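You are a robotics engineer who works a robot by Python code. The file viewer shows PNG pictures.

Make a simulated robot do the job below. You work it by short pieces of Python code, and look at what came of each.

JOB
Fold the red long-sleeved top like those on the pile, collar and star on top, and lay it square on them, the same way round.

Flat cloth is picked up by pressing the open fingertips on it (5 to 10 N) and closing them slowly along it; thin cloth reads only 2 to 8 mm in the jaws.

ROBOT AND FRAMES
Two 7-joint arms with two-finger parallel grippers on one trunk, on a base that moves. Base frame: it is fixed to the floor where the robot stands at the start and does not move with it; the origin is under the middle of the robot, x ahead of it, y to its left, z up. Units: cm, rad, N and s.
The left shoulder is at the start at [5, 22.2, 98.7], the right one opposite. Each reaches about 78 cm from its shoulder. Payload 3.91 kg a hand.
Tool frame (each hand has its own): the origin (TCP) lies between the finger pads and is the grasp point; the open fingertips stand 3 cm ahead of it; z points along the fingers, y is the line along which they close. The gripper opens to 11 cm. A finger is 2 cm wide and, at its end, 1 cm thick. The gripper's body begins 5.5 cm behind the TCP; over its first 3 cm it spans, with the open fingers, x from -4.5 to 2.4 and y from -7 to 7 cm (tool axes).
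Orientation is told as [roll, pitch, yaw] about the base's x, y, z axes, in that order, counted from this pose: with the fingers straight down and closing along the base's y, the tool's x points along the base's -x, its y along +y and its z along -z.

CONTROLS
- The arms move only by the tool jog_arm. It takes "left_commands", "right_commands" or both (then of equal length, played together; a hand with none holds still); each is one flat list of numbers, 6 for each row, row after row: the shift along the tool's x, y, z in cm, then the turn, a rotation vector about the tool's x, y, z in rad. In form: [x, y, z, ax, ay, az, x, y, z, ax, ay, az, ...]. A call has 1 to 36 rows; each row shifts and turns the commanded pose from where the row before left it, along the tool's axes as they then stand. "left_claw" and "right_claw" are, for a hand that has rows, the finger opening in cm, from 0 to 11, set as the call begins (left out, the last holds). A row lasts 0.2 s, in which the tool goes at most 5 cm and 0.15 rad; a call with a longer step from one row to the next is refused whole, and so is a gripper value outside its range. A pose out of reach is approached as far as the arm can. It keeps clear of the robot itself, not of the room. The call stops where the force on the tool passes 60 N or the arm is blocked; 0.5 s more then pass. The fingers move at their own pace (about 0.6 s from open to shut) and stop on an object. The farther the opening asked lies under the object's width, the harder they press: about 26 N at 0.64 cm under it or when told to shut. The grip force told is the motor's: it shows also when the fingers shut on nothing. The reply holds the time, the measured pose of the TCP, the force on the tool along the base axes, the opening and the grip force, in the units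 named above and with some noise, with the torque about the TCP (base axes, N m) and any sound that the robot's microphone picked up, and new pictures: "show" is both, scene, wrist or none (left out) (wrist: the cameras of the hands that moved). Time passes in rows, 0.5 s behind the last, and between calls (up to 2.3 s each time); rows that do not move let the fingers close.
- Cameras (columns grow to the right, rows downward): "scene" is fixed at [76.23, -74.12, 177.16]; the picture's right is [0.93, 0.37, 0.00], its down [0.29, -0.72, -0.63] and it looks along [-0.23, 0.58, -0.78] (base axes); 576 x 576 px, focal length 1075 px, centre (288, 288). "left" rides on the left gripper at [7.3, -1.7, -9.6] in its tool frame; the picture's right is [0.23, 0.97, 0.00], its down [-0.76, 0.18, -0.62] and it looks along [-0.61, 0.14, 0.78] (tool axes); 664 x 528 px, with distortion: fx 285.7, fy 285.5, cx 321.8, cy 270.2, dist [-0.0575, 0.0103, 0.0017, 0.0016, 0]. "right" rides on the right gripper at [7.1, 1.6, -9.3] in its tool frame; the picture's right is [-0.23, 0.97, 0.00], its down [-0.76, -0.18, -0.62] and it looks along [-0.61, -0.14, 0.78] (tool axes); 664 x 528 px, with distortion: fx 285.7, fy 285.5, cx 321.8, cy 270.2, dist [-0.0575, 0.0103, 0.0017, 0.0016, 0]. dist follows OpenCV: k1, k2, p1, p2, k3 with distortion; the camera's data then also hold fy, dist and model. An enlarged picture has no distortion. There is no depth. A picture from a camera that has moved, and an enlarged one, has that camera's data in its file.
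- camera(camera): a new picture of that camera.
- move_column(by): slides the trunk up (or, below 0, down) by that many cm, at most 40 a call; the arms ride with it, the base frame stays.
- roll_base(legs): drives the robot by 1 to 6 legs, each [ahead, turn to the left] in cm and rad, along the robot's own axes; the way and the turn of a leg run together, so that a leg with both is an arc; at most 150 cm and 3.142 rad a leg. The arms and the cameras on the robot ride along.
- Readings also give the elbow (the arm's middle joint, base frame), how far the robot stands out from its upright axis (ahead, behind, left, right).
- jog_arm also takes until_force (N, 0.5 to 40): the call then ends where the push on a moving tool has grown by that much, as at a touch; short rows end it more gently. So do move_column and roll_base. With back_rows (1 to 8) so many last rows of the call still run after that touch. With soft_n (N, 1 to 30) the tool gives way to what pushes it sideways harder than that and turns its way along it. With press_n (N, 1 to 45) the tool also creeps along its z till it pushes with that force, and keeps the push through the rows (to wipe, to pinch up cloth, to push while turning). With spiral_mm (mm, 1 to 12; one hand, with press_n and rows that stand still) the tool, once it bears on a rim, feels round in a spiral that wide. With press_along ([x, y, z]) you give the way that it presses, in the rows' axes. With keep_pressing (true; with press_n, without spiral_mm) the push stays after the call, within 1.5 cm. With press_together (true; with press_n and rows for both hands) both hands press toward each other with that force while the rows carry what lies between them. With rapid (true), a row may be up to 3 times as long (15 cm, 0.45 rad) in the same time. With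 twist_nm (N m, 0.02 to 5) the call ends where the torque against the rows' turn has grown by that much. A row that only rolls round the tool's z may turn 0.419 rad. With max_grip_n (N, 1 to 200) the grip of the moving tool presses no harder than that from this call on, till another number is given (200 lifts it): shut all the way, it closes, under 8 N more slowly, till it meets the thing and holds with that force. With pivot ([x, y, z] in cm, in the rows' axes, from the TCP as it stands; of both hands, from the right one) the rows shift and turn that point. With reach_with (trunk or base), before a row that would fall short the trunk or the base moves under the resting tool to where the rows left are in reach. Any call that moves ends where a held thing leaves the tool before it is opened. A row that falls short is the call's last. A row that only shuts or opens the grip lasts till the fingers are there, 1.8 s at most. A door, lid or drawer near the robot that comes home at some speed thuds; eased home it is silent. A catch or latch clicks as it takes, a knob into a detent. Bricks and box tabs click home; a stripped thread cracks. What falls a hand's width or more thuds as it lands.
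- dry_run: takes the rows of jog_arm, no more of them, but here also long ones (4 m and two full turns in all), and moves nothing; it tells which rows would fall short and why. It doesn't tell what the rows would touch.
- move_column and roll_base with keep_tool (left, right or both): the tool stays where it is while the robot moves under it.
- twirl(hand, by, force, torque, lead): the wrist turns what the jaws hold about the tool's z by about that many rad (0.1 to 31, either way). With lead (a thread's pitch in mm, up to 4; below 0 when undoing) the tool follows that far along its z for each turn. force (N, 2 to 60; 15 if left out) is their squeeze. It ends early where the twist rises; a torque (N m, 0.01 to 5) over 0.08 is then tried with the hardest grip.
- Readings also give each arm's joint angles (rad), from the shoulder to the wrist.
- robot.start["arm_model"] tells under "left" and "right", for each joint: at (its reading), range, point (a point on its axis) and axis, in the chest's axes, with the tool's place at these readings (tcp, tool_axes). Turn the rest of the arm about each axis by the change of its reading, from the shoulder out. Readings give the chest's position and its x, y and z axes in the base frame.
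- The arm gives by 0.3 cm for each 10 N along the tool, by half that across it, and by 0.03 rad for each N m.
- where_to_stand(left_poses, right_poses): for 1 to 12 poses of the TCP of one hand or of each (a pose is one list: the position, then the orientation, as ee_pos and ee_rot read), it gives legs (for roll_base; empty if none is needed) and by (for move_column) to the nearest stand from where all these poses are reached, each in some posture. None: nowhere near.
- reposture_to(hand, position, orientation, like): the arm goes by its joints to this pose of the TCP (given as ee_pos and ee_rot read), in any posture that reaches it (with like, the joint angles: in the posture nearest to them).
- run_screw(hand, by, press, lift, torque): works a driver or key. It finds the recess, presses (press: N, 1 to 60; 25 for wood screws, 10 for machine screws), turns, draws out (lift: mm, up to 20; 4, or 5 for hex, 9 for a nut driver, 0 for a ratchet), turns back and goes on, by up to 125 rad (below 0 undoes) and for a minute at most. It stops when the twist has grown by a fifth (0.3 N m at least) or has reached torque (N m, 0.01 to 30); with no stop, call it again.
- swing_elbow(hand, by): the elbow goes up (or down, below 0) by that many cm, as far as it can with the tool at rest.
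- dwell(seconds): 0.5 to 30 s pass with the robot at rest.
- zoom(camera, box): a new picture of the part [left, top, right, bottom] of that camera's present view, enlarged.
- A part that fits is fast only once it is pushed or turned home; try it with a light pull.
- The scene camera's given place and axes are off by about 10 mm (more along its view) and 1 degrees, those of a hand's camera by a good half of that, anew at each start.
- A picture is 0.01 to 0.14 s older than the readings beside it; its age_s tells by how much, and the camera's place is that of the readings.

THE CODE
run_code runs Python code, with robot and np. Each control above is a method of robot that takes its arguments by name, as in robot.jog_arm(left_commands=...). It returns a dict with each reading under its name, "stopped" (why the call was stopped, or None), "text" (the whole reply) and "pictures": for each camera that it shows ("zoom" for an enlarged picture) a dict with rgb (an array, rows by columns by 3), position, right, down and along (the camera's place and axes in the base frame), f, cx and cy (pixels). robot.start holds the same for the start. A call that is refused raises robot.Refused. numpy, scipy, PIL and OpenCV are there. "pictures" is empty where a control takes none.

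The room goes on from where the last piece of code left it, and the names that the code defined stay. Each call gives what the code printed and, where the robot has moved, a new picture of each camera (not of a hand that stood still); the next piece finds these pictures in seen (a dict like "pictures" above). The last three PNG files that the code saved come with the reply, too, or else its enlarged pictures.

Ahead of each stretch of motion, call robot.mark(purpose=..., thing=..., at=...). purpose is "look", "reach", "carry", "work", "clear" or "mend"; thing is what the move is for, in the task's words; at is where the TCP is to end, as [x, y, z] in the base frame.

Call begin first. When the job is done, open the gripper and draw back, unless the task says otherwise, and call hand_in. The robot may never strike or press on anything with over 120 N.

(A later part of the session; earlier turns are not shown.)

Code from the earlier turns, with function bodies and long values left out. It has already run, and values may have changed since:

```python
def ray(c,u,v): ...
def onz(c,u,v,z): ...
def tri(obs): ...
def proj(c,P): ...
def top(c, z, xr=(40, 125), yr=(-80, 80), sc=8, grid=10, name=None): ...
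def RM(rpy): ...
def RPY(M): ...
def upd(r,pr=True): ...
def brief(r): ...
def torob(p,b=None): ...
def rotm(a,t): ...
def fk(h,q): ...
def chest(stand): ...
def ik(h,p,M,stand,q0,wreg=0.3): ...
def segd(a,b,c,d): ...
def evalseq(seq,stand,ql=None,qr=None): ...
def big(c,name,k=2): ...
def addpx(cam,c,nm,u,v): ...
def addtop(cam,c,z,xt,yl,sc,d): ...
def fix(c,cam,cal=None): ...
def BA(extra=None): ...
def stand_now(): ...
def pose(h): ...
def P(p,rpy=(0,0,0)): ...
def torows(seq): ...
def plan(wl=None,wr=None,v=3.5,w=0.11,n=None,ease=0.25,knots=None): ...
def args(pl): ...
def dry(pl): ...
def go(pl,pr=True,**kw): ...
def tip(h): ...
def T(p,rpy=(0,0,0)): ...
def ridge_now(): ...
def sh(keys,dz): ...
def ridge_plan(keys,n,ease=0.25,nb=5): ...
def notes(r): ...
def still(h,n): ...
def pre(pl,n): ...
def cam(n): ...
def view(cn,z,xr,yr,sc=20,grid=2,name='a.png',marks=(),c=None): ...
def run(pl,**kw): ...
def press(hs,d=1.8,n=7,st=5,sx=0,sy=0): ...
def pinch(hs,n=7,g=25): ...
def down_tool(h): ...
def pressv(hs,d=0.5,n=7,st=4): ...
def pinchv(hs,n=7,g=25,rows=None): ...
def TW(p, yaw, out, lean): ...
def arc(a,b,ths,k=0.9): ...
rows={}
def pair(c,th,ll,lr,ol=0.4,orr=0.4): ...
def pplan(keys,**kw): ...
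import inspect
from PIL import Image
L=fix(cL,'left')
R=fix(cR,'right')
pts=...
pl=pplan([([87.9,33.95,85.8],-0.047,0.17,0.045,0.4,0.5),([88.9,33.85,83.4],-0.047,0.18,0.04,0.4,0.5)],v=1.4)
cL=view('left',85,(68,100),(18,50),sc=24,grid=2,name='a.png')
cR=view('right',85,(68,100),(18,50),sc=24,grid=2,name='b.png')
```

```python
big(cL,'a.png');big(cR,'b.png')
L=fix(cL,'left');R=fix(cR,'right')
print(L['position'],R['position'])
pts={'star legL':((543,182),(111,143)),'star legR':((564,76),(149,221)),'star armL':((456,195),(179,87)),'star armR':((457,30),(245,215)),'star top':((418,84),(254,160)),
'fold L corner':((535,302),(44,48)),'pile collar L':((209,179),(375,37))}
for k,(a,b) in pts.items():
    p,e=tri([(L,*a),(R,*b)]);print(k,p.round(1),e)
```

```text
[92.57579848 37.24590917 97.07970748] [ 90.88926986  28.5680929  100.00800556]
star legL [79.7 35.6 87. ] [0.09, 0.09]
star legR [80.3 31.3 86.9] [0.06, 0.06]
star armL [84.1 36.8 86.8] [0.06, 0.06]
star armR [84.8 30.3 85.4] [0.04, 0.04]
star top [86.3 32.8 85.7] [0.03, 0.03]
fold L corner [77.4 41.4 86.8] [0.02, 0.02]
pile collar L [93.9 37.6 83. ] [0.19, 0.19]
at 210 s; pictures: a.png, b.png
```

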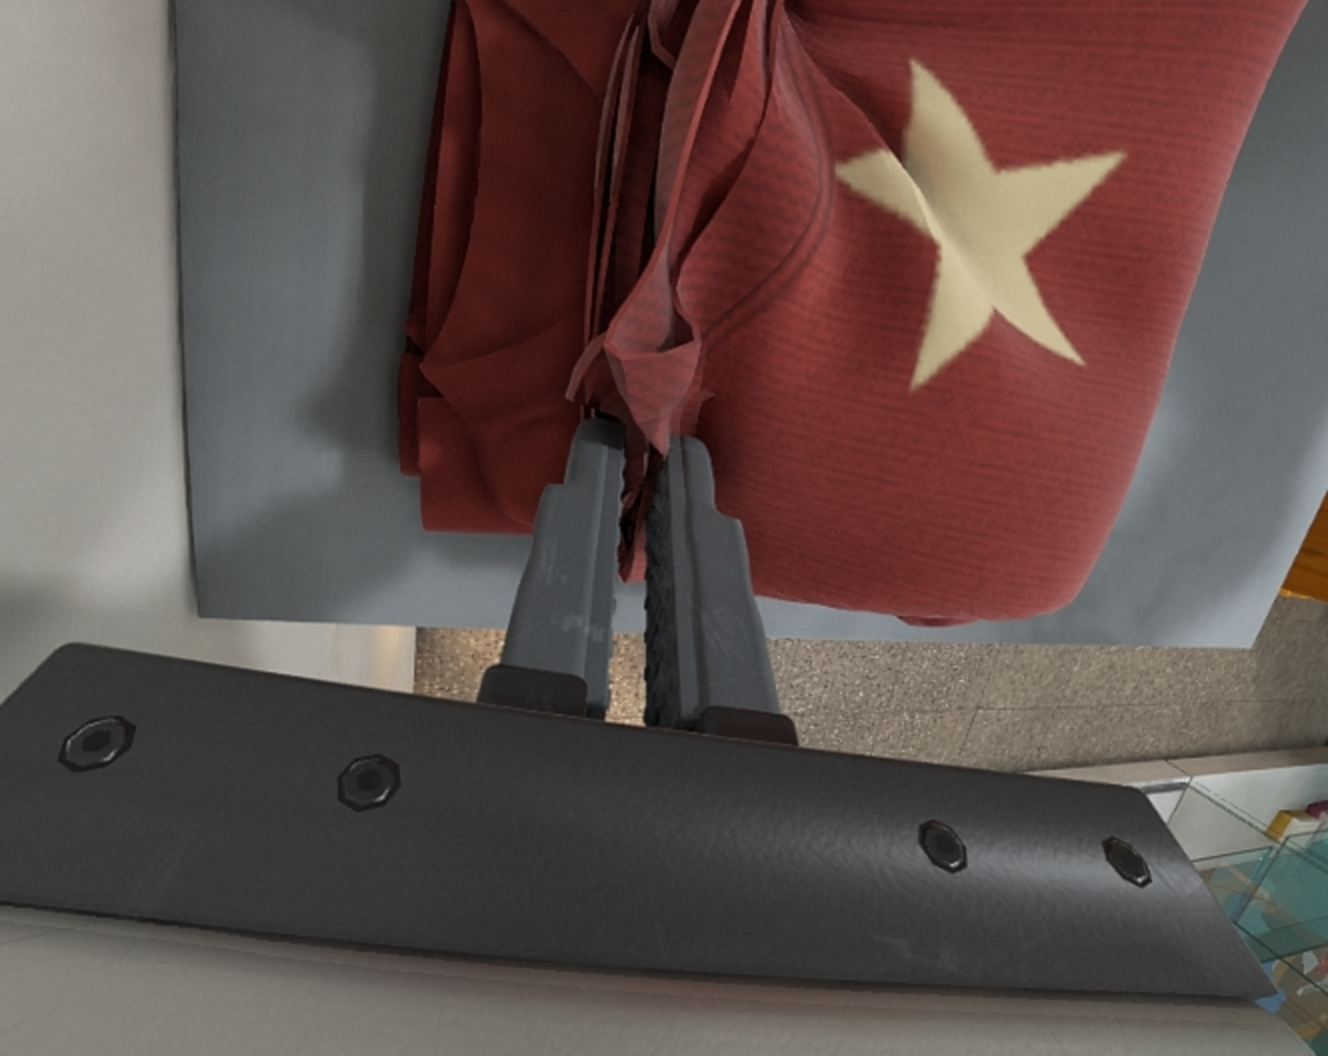

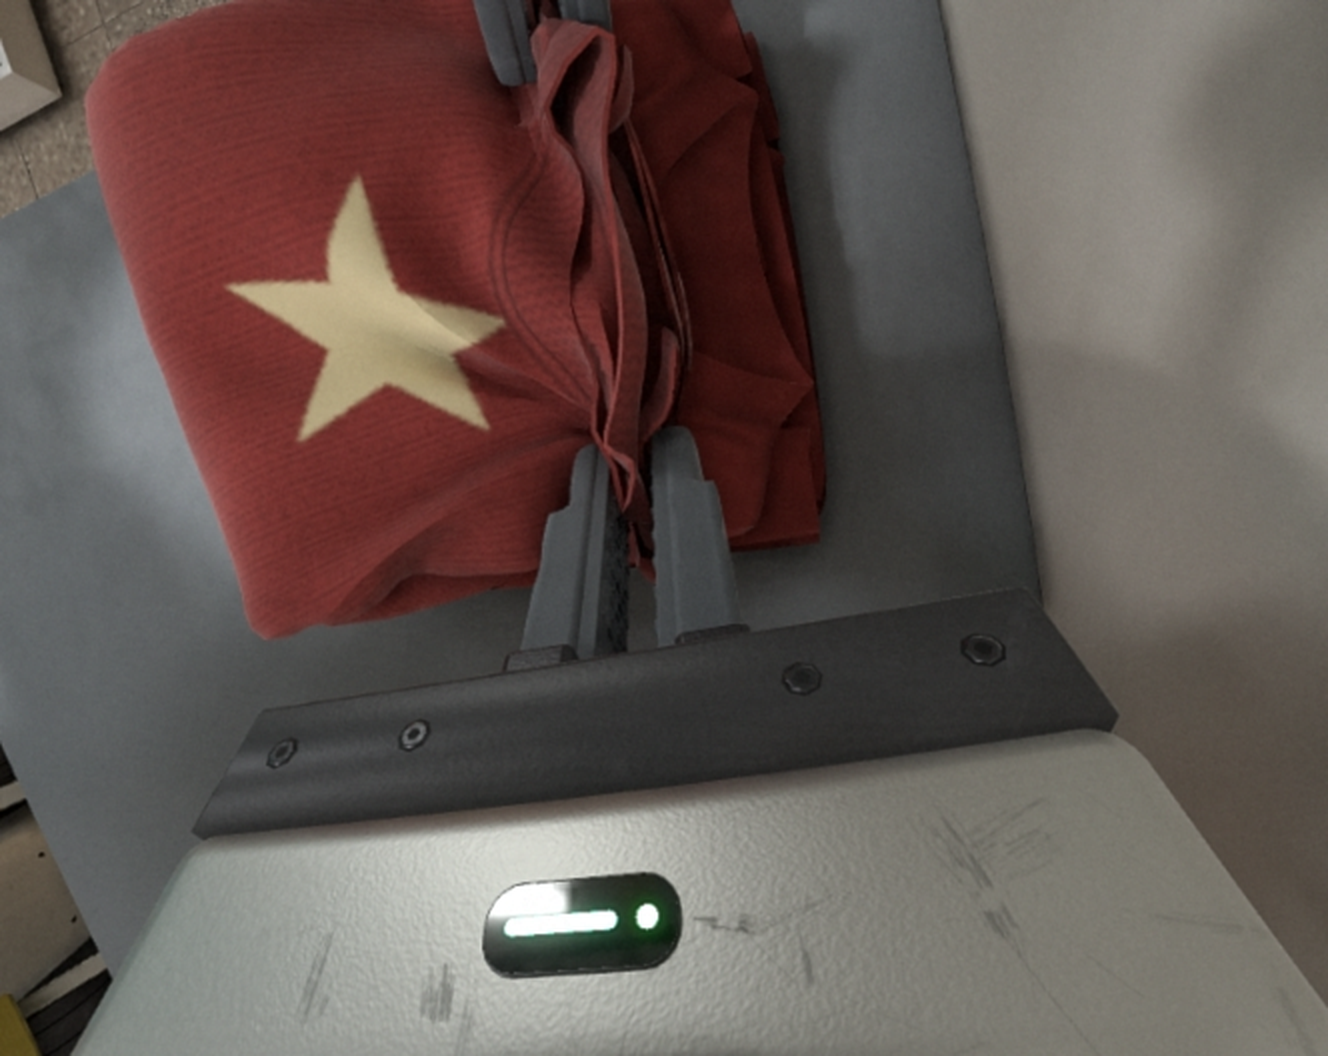

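```python
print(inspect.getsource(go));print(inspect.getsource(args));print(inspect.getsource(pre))
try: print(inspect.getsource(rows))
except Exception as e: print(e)
print(onz(L,95,265,78),onz(L,88,50,78),onz(R,520,295,78),onz(R,480,50,78))
def wallx(p,M): return max((p+M@np.array([a,b,c]))[0] for a in(-4.5,2.4) for b in(-7,7) for c in(-5.5,-8.5))
yl=np.pi/2-0.064;yr=-np.pi/2-0.064
wl=[TW([89.2,39.4,85.2],yl,.4,.17),TW([91.3,38.9,85.4],yl,.41,.03),TW([93.8,38.6,85.4],yl,.42,-.15),TW([93.5,40,91],yl,.42,-.2)]
wr=[TW([88.6,28.3,85.2],yr,.5,.04),TW([90.8,28.5,85.3],yr,.5,-.07),TW([93.3,28.6,85.3],yr,.5,-.2),TW([93,27,91],yr,.5,-.25)]
print([round(wallx(*w),1) for w in wl],[round(wallx(*w),1) for w in wr])
pl=plan(wl,wr,v=1.3,w=0.08)
print(len(pl['left']));dry(pl)
```

```text
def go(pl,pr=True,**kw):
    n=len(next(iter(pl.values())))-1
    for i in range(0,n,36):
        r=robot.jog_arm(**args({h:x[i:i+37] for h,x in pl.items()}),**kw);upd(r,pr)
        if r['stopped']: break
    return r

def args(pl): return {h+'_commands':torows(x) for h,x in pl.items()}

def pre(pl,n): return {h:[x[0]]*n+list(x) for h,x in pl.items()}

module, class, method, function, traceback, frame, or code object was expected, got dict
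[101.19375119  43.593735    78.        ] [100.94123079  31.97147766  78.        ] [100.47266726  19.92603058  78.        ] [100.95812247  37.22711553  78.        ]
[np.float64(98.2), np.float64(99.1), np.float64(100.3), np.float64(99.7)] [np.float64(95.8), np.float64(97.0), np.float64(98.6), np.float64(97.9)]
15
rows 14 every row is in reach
at 210 s; pictures: scene
```

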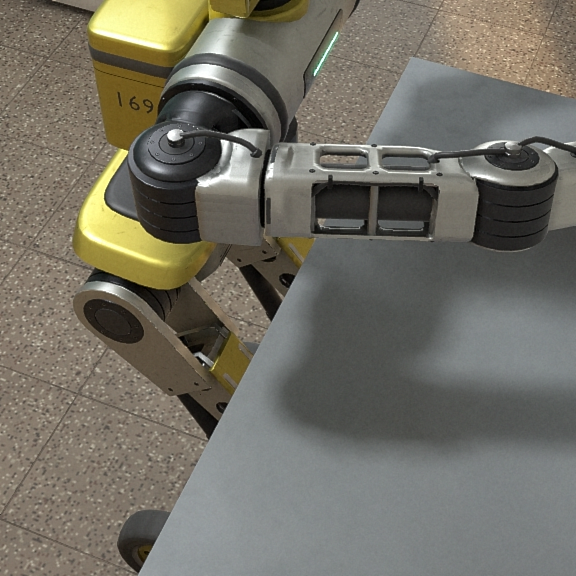

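```python
robot.mark(purpose='clear',thing='folded red top',at=[89.6,40.6,87.8])
pL,ML=pose('left');pR,MR=pose('right')
pl=plan([(pL+[0,0,1.3],ML)],[(pR+[0,0,1.3],MR)],n=2)
r=run(pl)
print(tip('left'),tip('right'))
```

```text
left [89.71 40.52 87.5 ] [0.19  0.394 1.576] F [0.0, -0.1, 0.1] gap 0.74 gf 24.5 q [ 1.61  0.68 -1.76  0.83 -1.03  1.62 -1.48] el [64.6, 49.4, 107.3]
right [88.59 26.84 87.38] [-0.042  0.496 -1.653] F [-1.4, -1.0, 1.2] gap 0.91 gf 22.4 q [ 1.61 -0.23 -1.81  0.68 -1.    1.07 -0.7 ] el [69.4, -3.5, 107.3]
base [35.78, 9.54, 0.009] chest [35.67, 9.67, 106.66] t 210.4
[]
[89.14931595 39.38613696 84.7797081 ] [88.58159187 28.27200108 84.74384708]
at 210 s; pictures: scene, right, left
```

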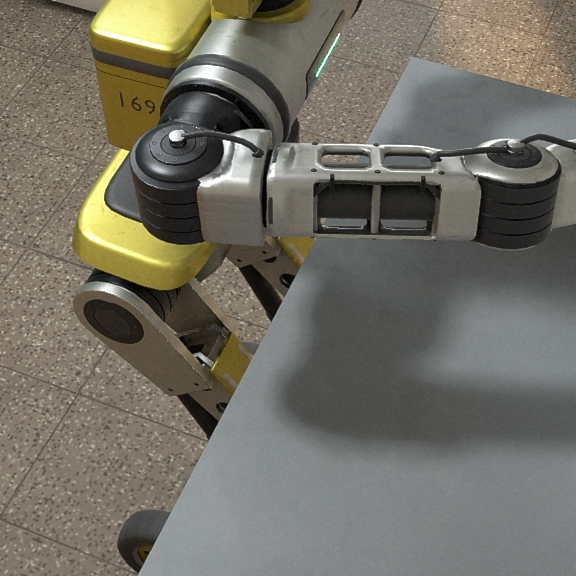

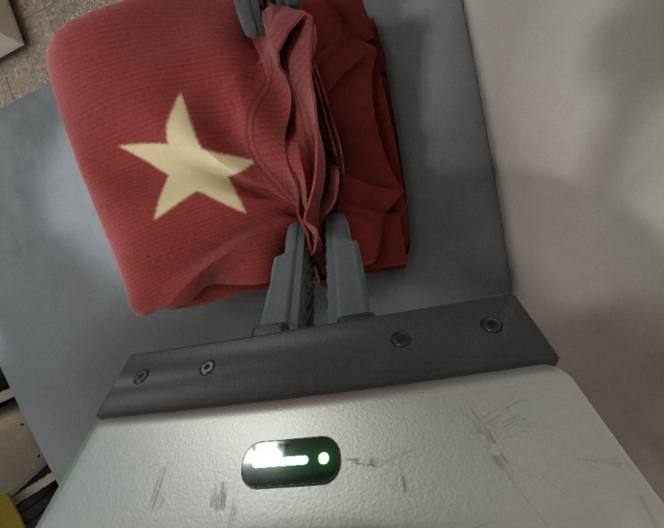

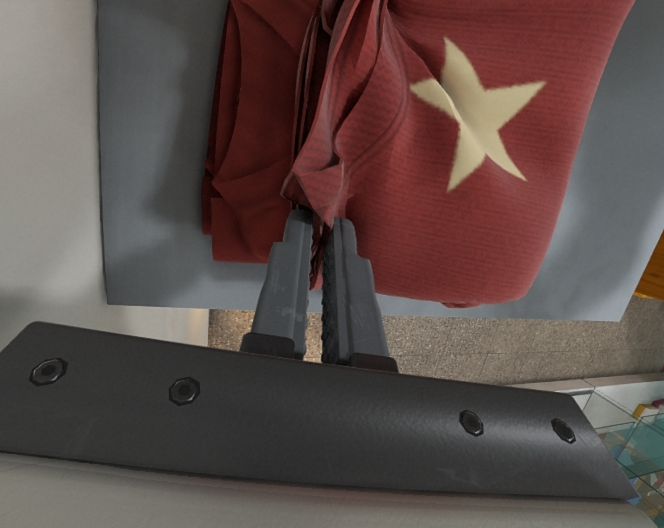

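```python
robot.mark(purpose='clear',thing='folded red top',at=[92.3,41,93.5])
wl=[TW([89.2,39.4,85.3],yl,.4,.17),TW([91.3,38.9,85.7],yl,.41,-.02),TW([93.5,38.7,85.8],yl,.42,-.26),TW([93.2,39.8,91],yl,.42,-.26)]
wr=[TW([88.6,28.3,85.2],yr,.5,.04),TW([90.8,28.5,85.5],yr,.5,-.07),TW([93.3,28.6,85.5],yr,.5,-.2),TW([92.8,27.6,91],yr,.5,-.22)]
print([round(wallx(*w),1) for w in wl],[round(wallx(*w),1) for w in wr])
pl=plan(wl,wr,knots=[2,2.2,2.4,3],n=13,ease=0.15)
r=run(pl,left_claw=3.2,right_claw=3.2)
print(tip('left'),tip('right'))
cL=view('left',85,(68,100),(18,50),sc=24,grid=2,name='a.png')
cR=view('right',85,(68,100),(18,50),sc=24,grid=2,name='b.png')
```

```text
[np.float64(98.2), np.float64(98.7), np.float64(99.2), np.float64(98.9)] [np.float64(95.8), np.float64(97.0), np.float64(98.6), np.float64(97.9)]
left [92.56 41.18 93.64] [-0.276  0.41   1.403] F [1.2, -0.6, 0.4] gap 3.24 gf 0.0 q [ 1.72  0.89 -1.7   1.14 -1.09  1.29 -1.49] el [60.2, 54.1, 109.4]
right [92.19 26.17 93.59] [ 0.248  0.49  -1.52 ] F [-1.4, -1.0, -0.7] gap 3.21 gf 0.0 q [ 1.77 -0.19 -1.88  0.78 -1.06  0.95 -0.68] el [69.3, -4.6, 111.8]
base [35.78, 9.55, 0.009] chest [35.68, 9.67, 106.7] t 213.4
[]
[93.17388898 39.90905452 90.99276788] [92.85595297 27.57430645 91.02398557]
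at 213 s; pictures: scene, right, left, a.png, b.png
```

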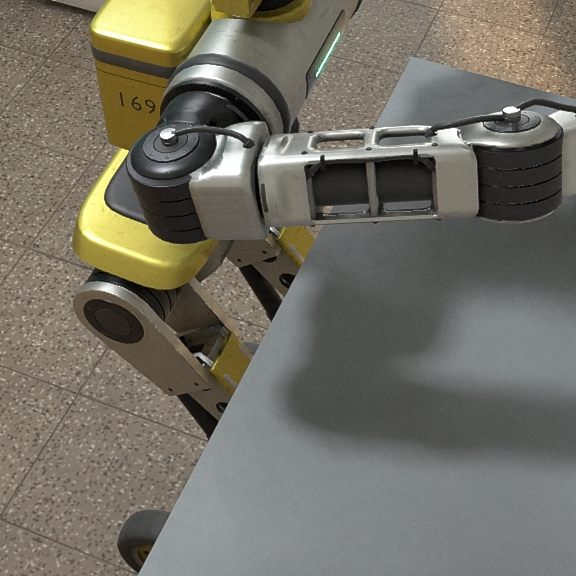

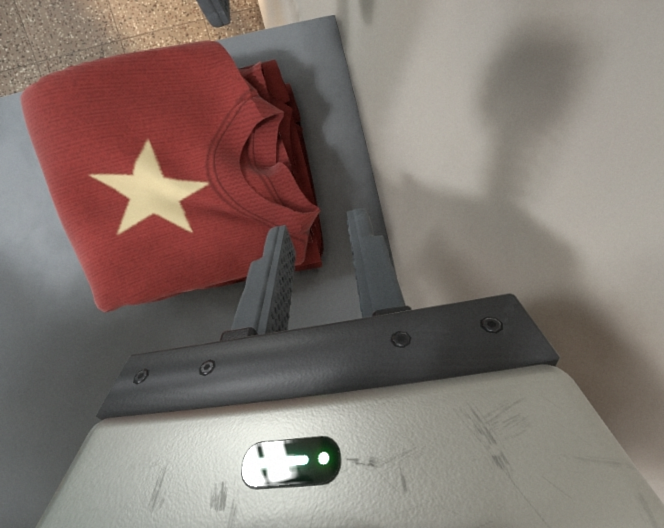

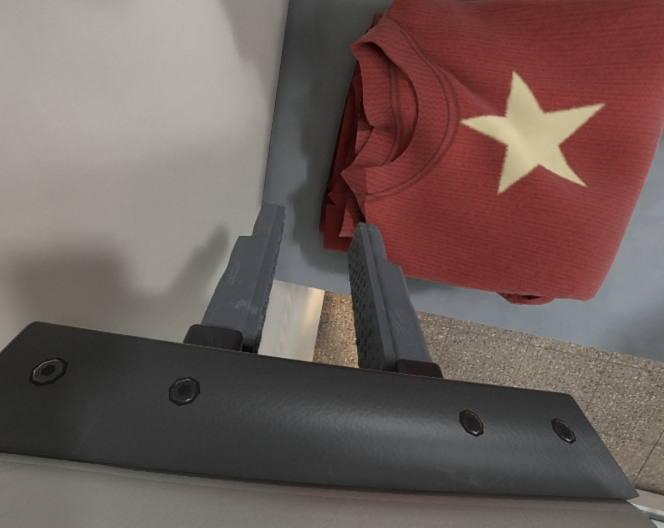

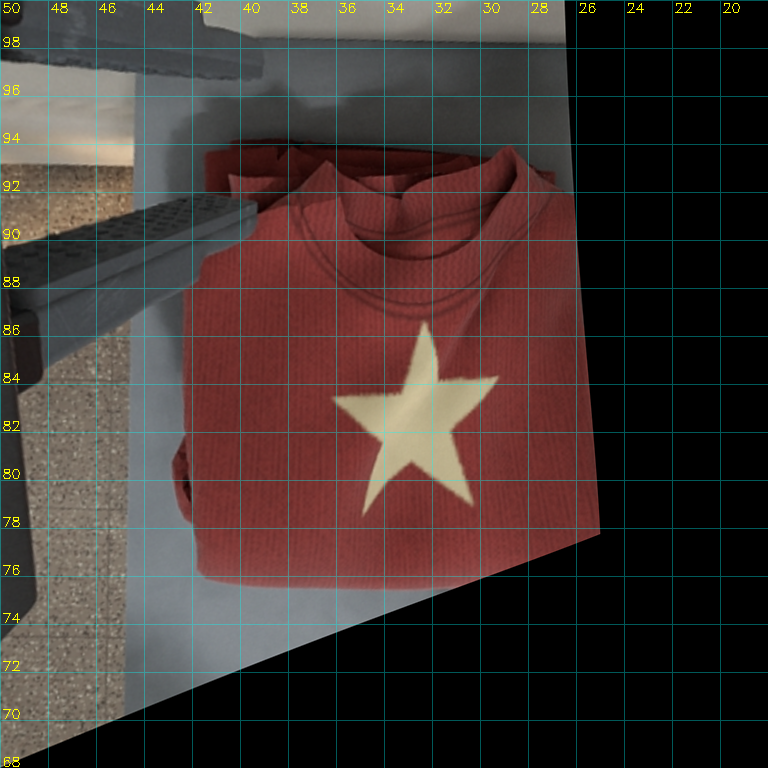

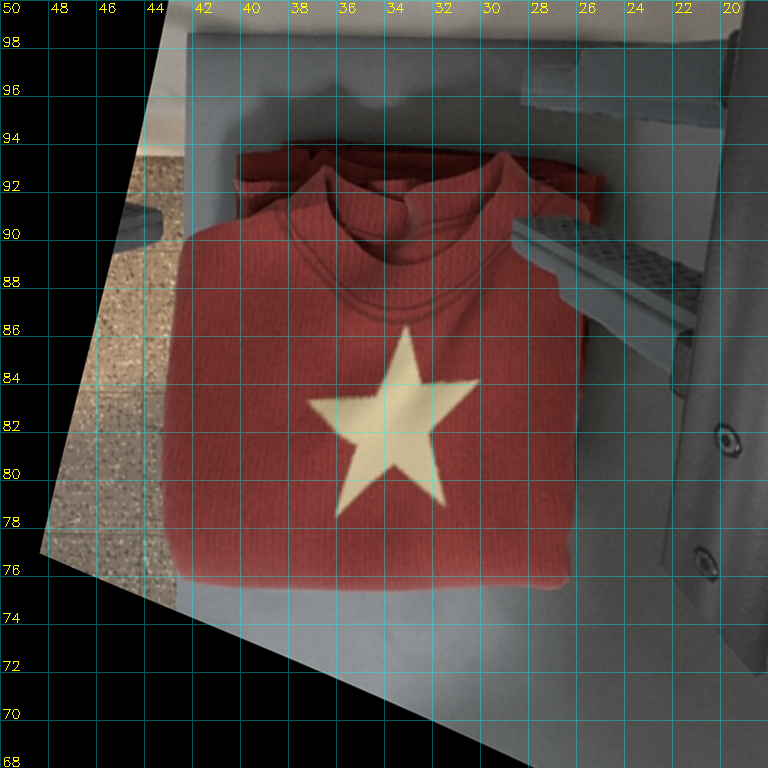

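```python
cL=cam('left');cR=cam('right')
big(cL,'a.png');big(cR,'b.png')
L=fix(cL,'left');R=fix(cR,'right')
pts={'star legL':((587,186),(88,175)),'star legR':((606,104),(117,236)),'star armL':((498,194),(148,138)),'star armR':((514,70),(193,233)),'star top':((461,121),(209,183)),
'fold L corner':((592,298),(22,93)),'collar L':((341,174),(282,111)),'collar R':((351,46),(319,208)),'hem L':((339,237),(259,63)),'pile far L':((324,247),(275,60))}
for k,(a,b) in pts.items():
    p,e=tri([(L,*a),(R,*b)]);print(k,p.round(1),e)
```

```text
star legL [79.7 35.3 87. ] [0.07, 0.07]
star legR [79.9 31.1 86.8] [0.04, 0.04]
star armL [84.1 36.4 86.9] [0.05, 0.05]
star armR [84.7 29.8 86.4] [0.04, 0.04]
star top [86.8 32.8 86.3] [0.05, 0.05]
fold L corner [77.4 41.2 86.9] [0.01, 0.01]
collar L [93.1 36.5 85.2] [0.09, 0.09]
collar R [93.7 29.1 85.5] [0.08, 0.08]
hem L [92.6 40.6 84.2] [0.15, 0.15]
pile far L [94.  41.9 81.7] [0.05, 0.05]
at 213 s; pictures: a.png, b.png
```

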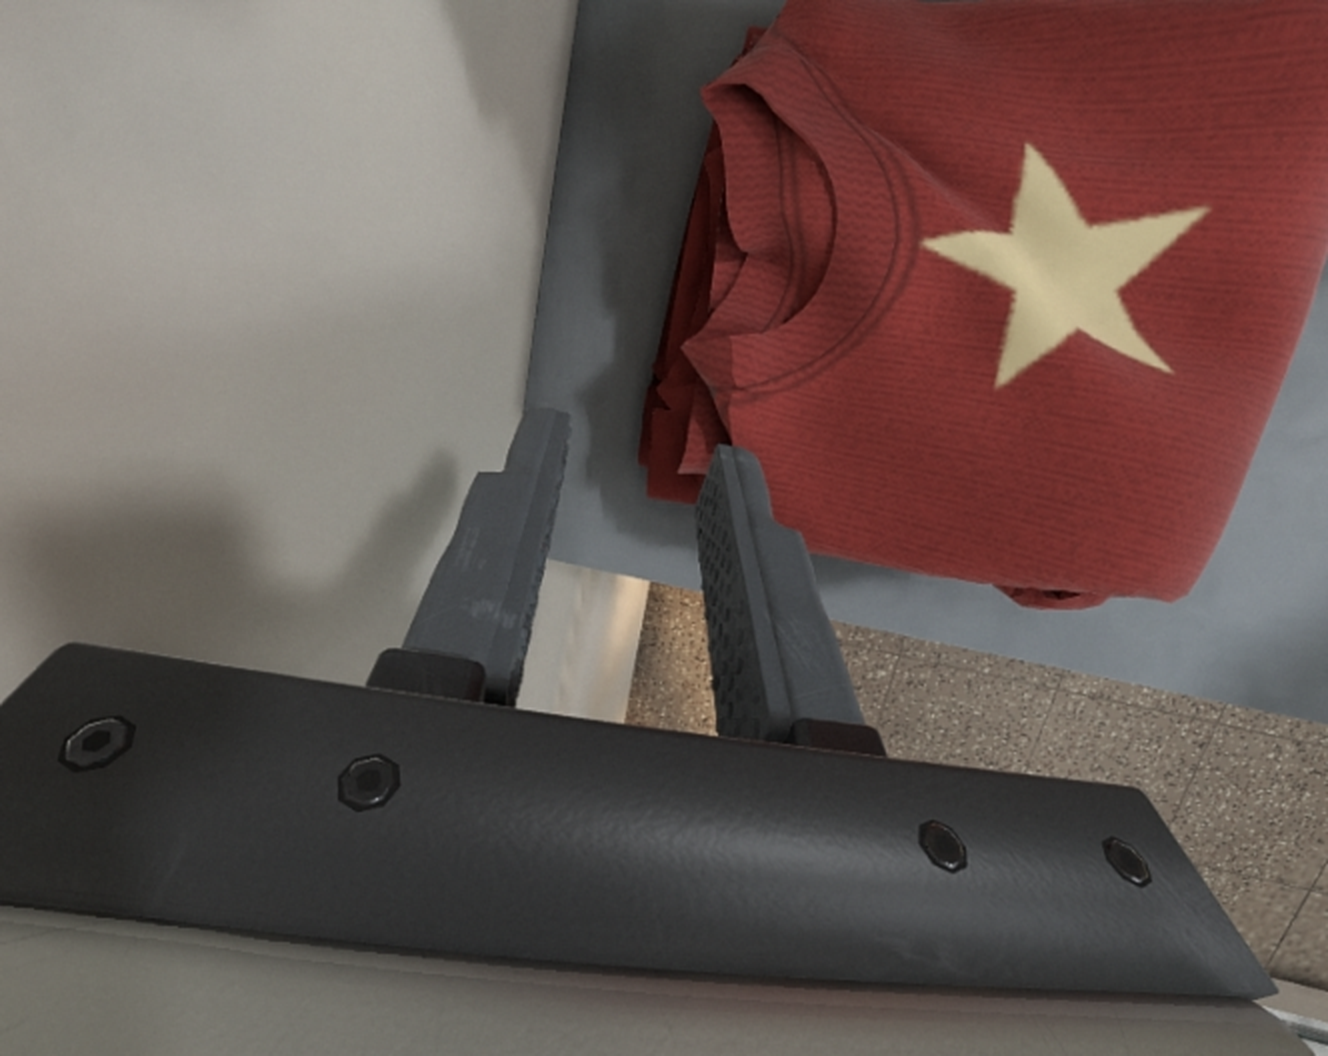

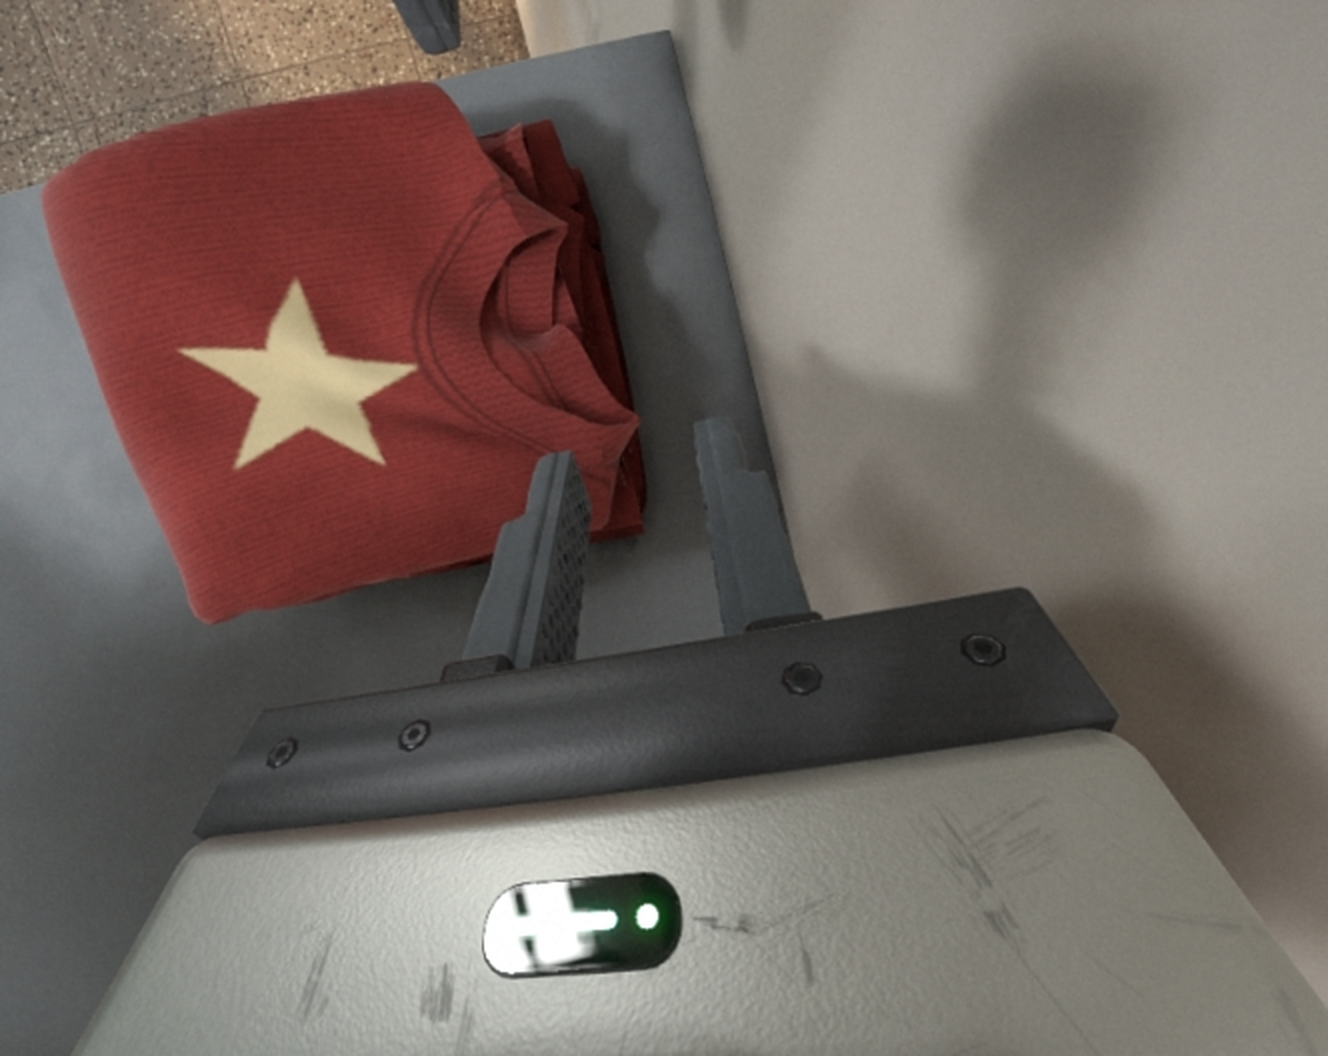

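```python
wl=[TW([85,41,96.5],yl,.42,-.3),TW([65,40,97],np.pi/2,.42,-.45)]
wr=[TW([84,24.5,96.5],yr,.47,-.27),TW([64,10,97],-np.pi/2,.45,-.4)]
pl=plan(wl,wr,v=3.2,w=0.1)
robot.mark(purpose='clear',thing='folded red top on the pile',at=[float(x) for x in wl[-1][0].round(1)])
r=run(pl,left_claw=7,right_claw=7)
if r:
    cL=cam('left');cR=cam('right');big(cL,'a.png');big(cR,'b.png')
```

```text
left [63.82 41.26 99.32] [-0.489  0.377  1.37 ] F [1.9, 1.2, 0.8] gap 7.04 gf 0.0 q [ 2.01  1.92 -1.55  2.41 -1.18  1.38 -1.14] el [32.5, 60.5, 103.3]
right [63.17  8.72 99.56] [ 0.433  0.41  -1.381] F [0.0, -1.0, -0.9] gap 7.01 gf 0.0 q [ 2.61  0.48 -2.04  2.51 -1.49  0.63  0.38] el [55.8, -24.6, 129.7]
base [35.77, 9.55, 0.009] chest [35.68, 9.67, 106.81] t 217.2
[]
at 217 s; pictures: scene, right, left, a.png, b.png
```

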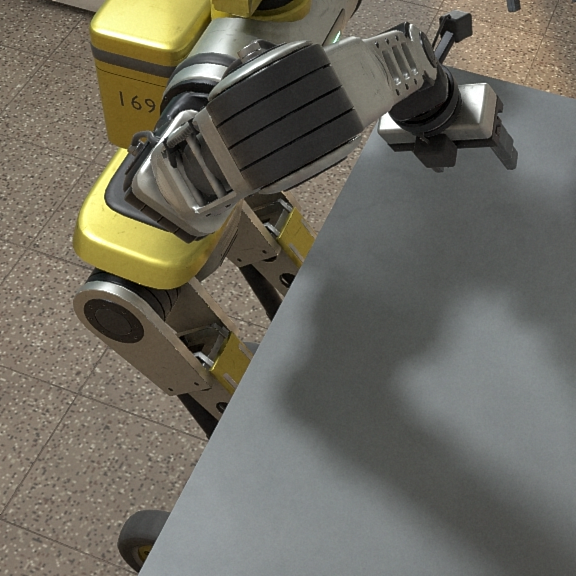

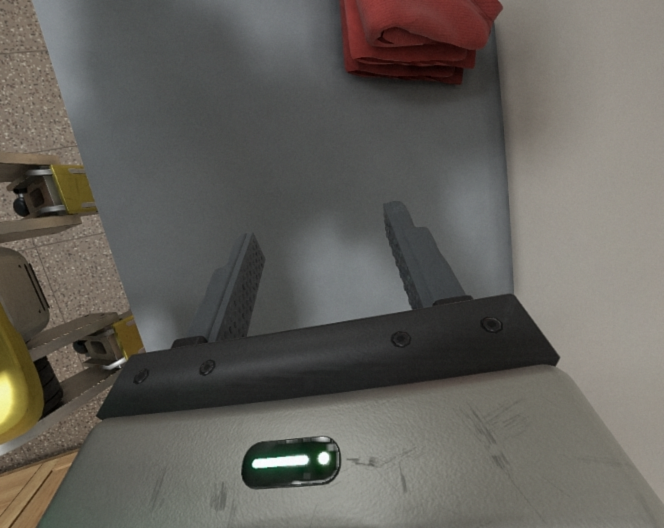

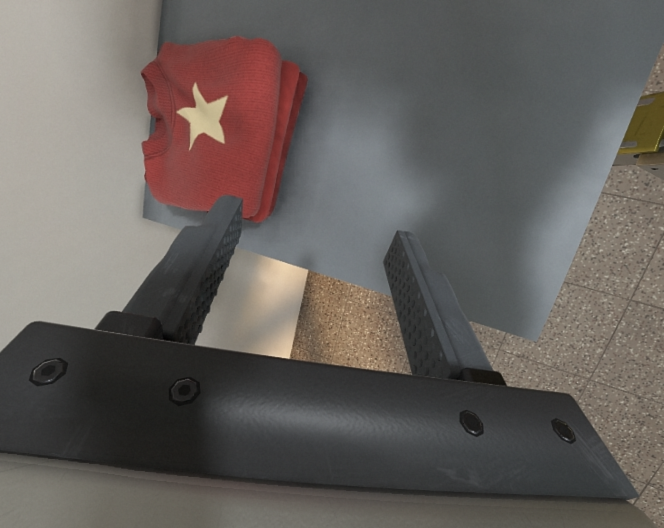

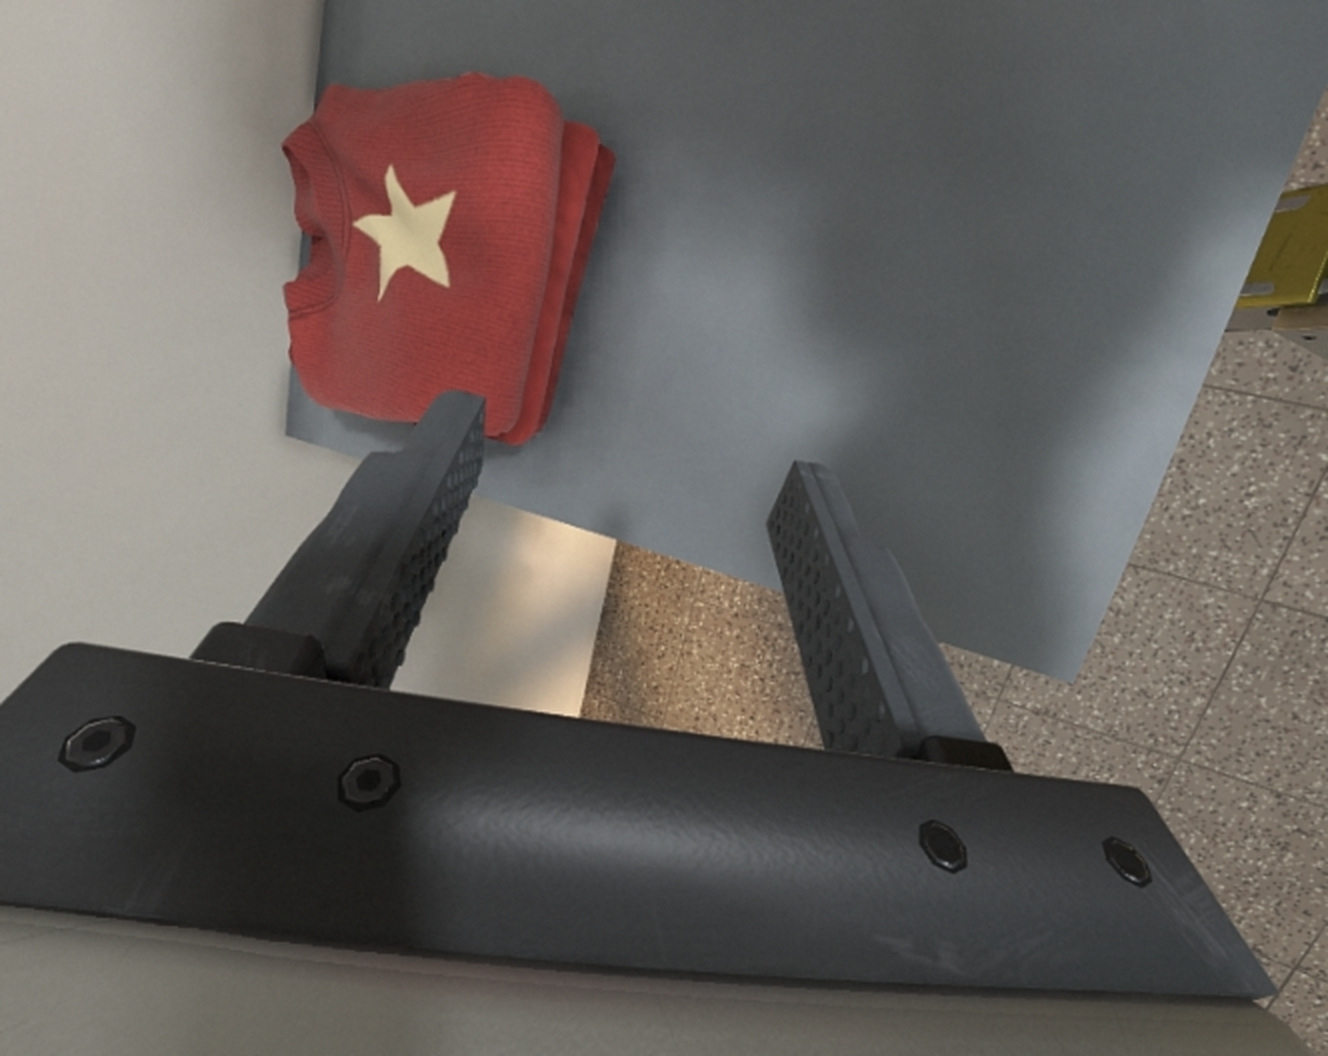

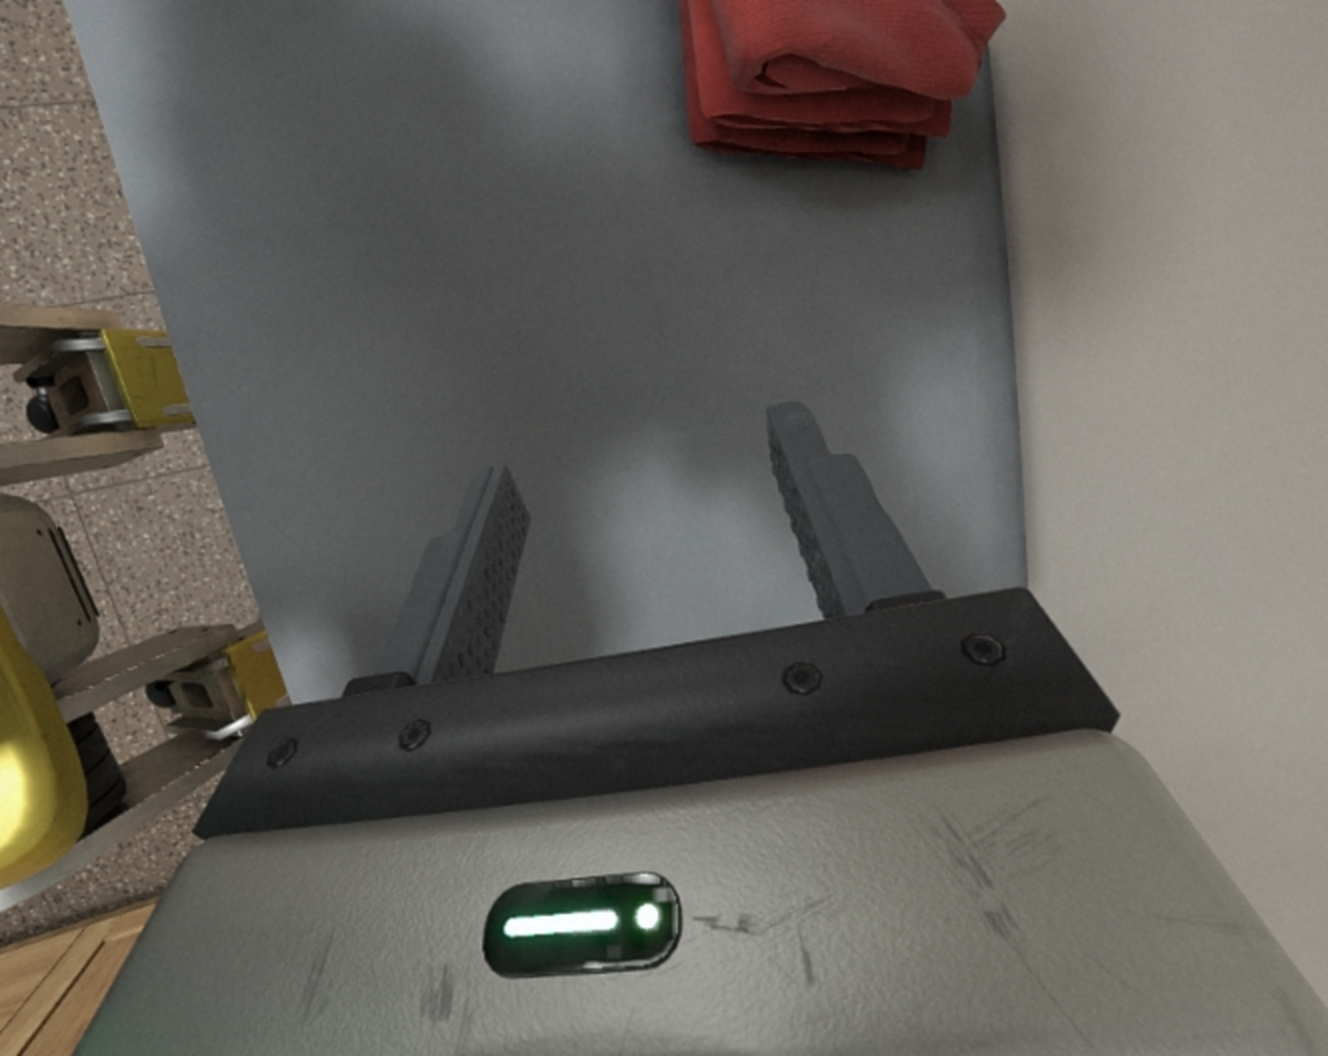

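```python
r=robot.dwell(seconds=2)
z1=robot.zoom(camera='left',box=[120,10,340,230])['pictures']['zoom']
z2=robot.zoom(camera='right',box=[330,0,520,110])['pictures']['zoom']
Image.fromarray(z1['rgb']).save('a.png');Image.fromarray(z2['rgb']).save('b.png')
view('left',86,(68,100),(18,50),sc=24,grid=2,name='c.png');
```

```text
at 219 s; pictures: scene, a.png, b.png, c.png
```

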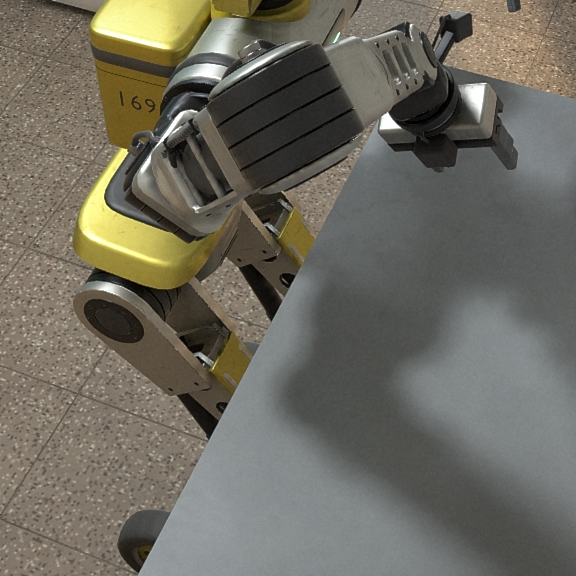

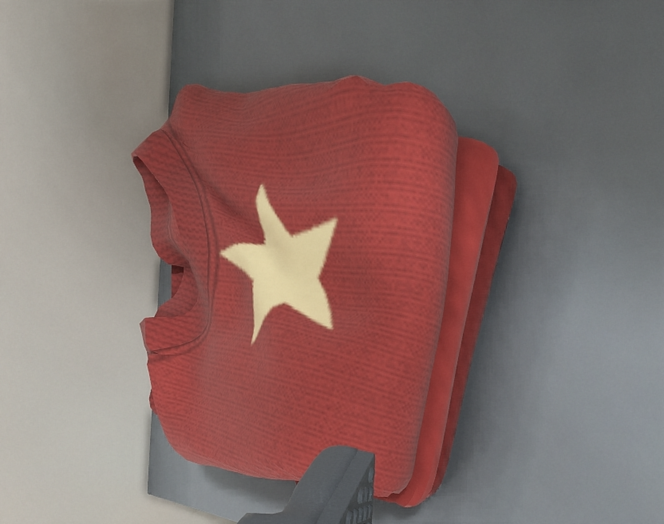

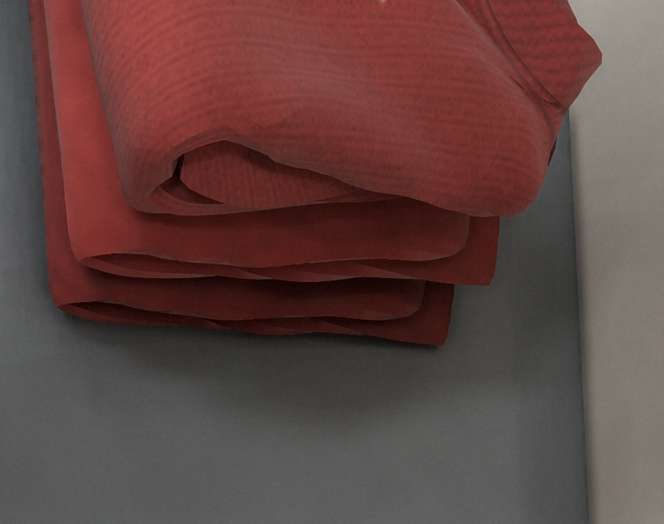

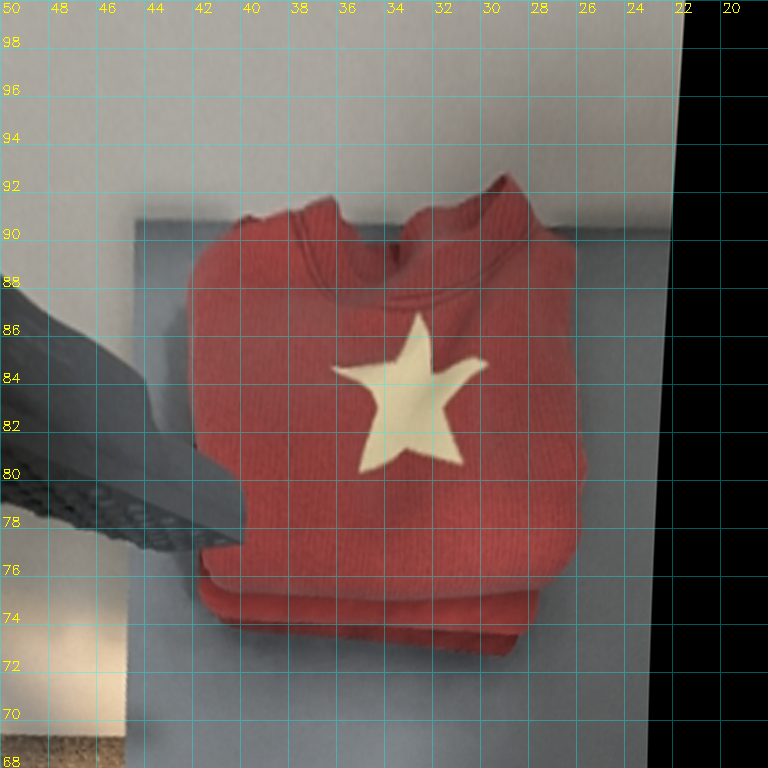

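```python
cL2=cam('left');cR2=cam('right');L2=fix(cL2,'left');R2=fix(cR2,'right')
print(L2['position'],R2['position'],L['position'],R['position'])
pts={'collar R':[(L,351,46),(R,319,208),(L2,141,73),(R2,502,8)],'collar L':[(L,341,174),(R,282,111),(L2,142,143)],
'star legL':[(L,587,186),(R,88,175),(L2,225,144)],'star legR':[(L,606,104),(R,117,236),(L2,228,95)],'star top':[(L,461,121),(R,209,183),(L2,177,112)],
'star armL':[(L,498,194),(R,148,138),(L2,189,151)],'star armR':[(L,514,70),(R,193,233),(L2,195,82)],
'shoulder R':[(R,303,262),(L2,165,43),(R2,484,44)],'pile2 hem R':[(R,321,266),(R2,474,68)]}
for k,o in pts.items():
    p,e=tri(o);print(k,p.round(1),e)
z=robot.zoom(camera='right',box=[410,0,520,88])['pictures']['zoom'];Image.fromarray(z['rgb']).save('a.png')
im=Image.fromarray(R['rgb']).crop((200,30,380,290)).resize((900,1300),Image.LANCZOS);im.save('b.png')
im=Image.fromarray(L['rgb']).crop((300,0,480,270)).resize((900,1350),Image.LANCZOS);im.save('c.png')
```

```text
[ 60.34621713  38.38249833 109.55704286] [ 59.77590978  11.30349921 112.33406239] [ 91.04680202  38.37779156 104.39549656] [ 91.21867815  28.09358296 106.8705173 ]
collar R [93.7 28.9 85.3] [0.14, 0.17, 0.23, 0.07]
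collar L [93.1 36.4 85. ] [0.16, 0.18, 0.27]
star legL [79.6 35.3 86.8] [0.09, 0.1, 0.04]
star legR [79.9 31.  86.8] [0.05, 0.05, 0.06]
star top [86.8 32.7 86.1] [0.07, 0.09, 0.06]
star armL [84.  36.4 86.7] [0.07, 0.11, 0.08]
star armR [84.6 29.8 86.2] [0.06, 0.06, 0.03]
shoulder R [91.3 25.5 84.6] [0.11, 0.13, 0.14]
pile2 hem R [92.8 24.4 81.4] [0.11, 0.11]
at 219 s; pictures: a.png, b.png, c.png
```

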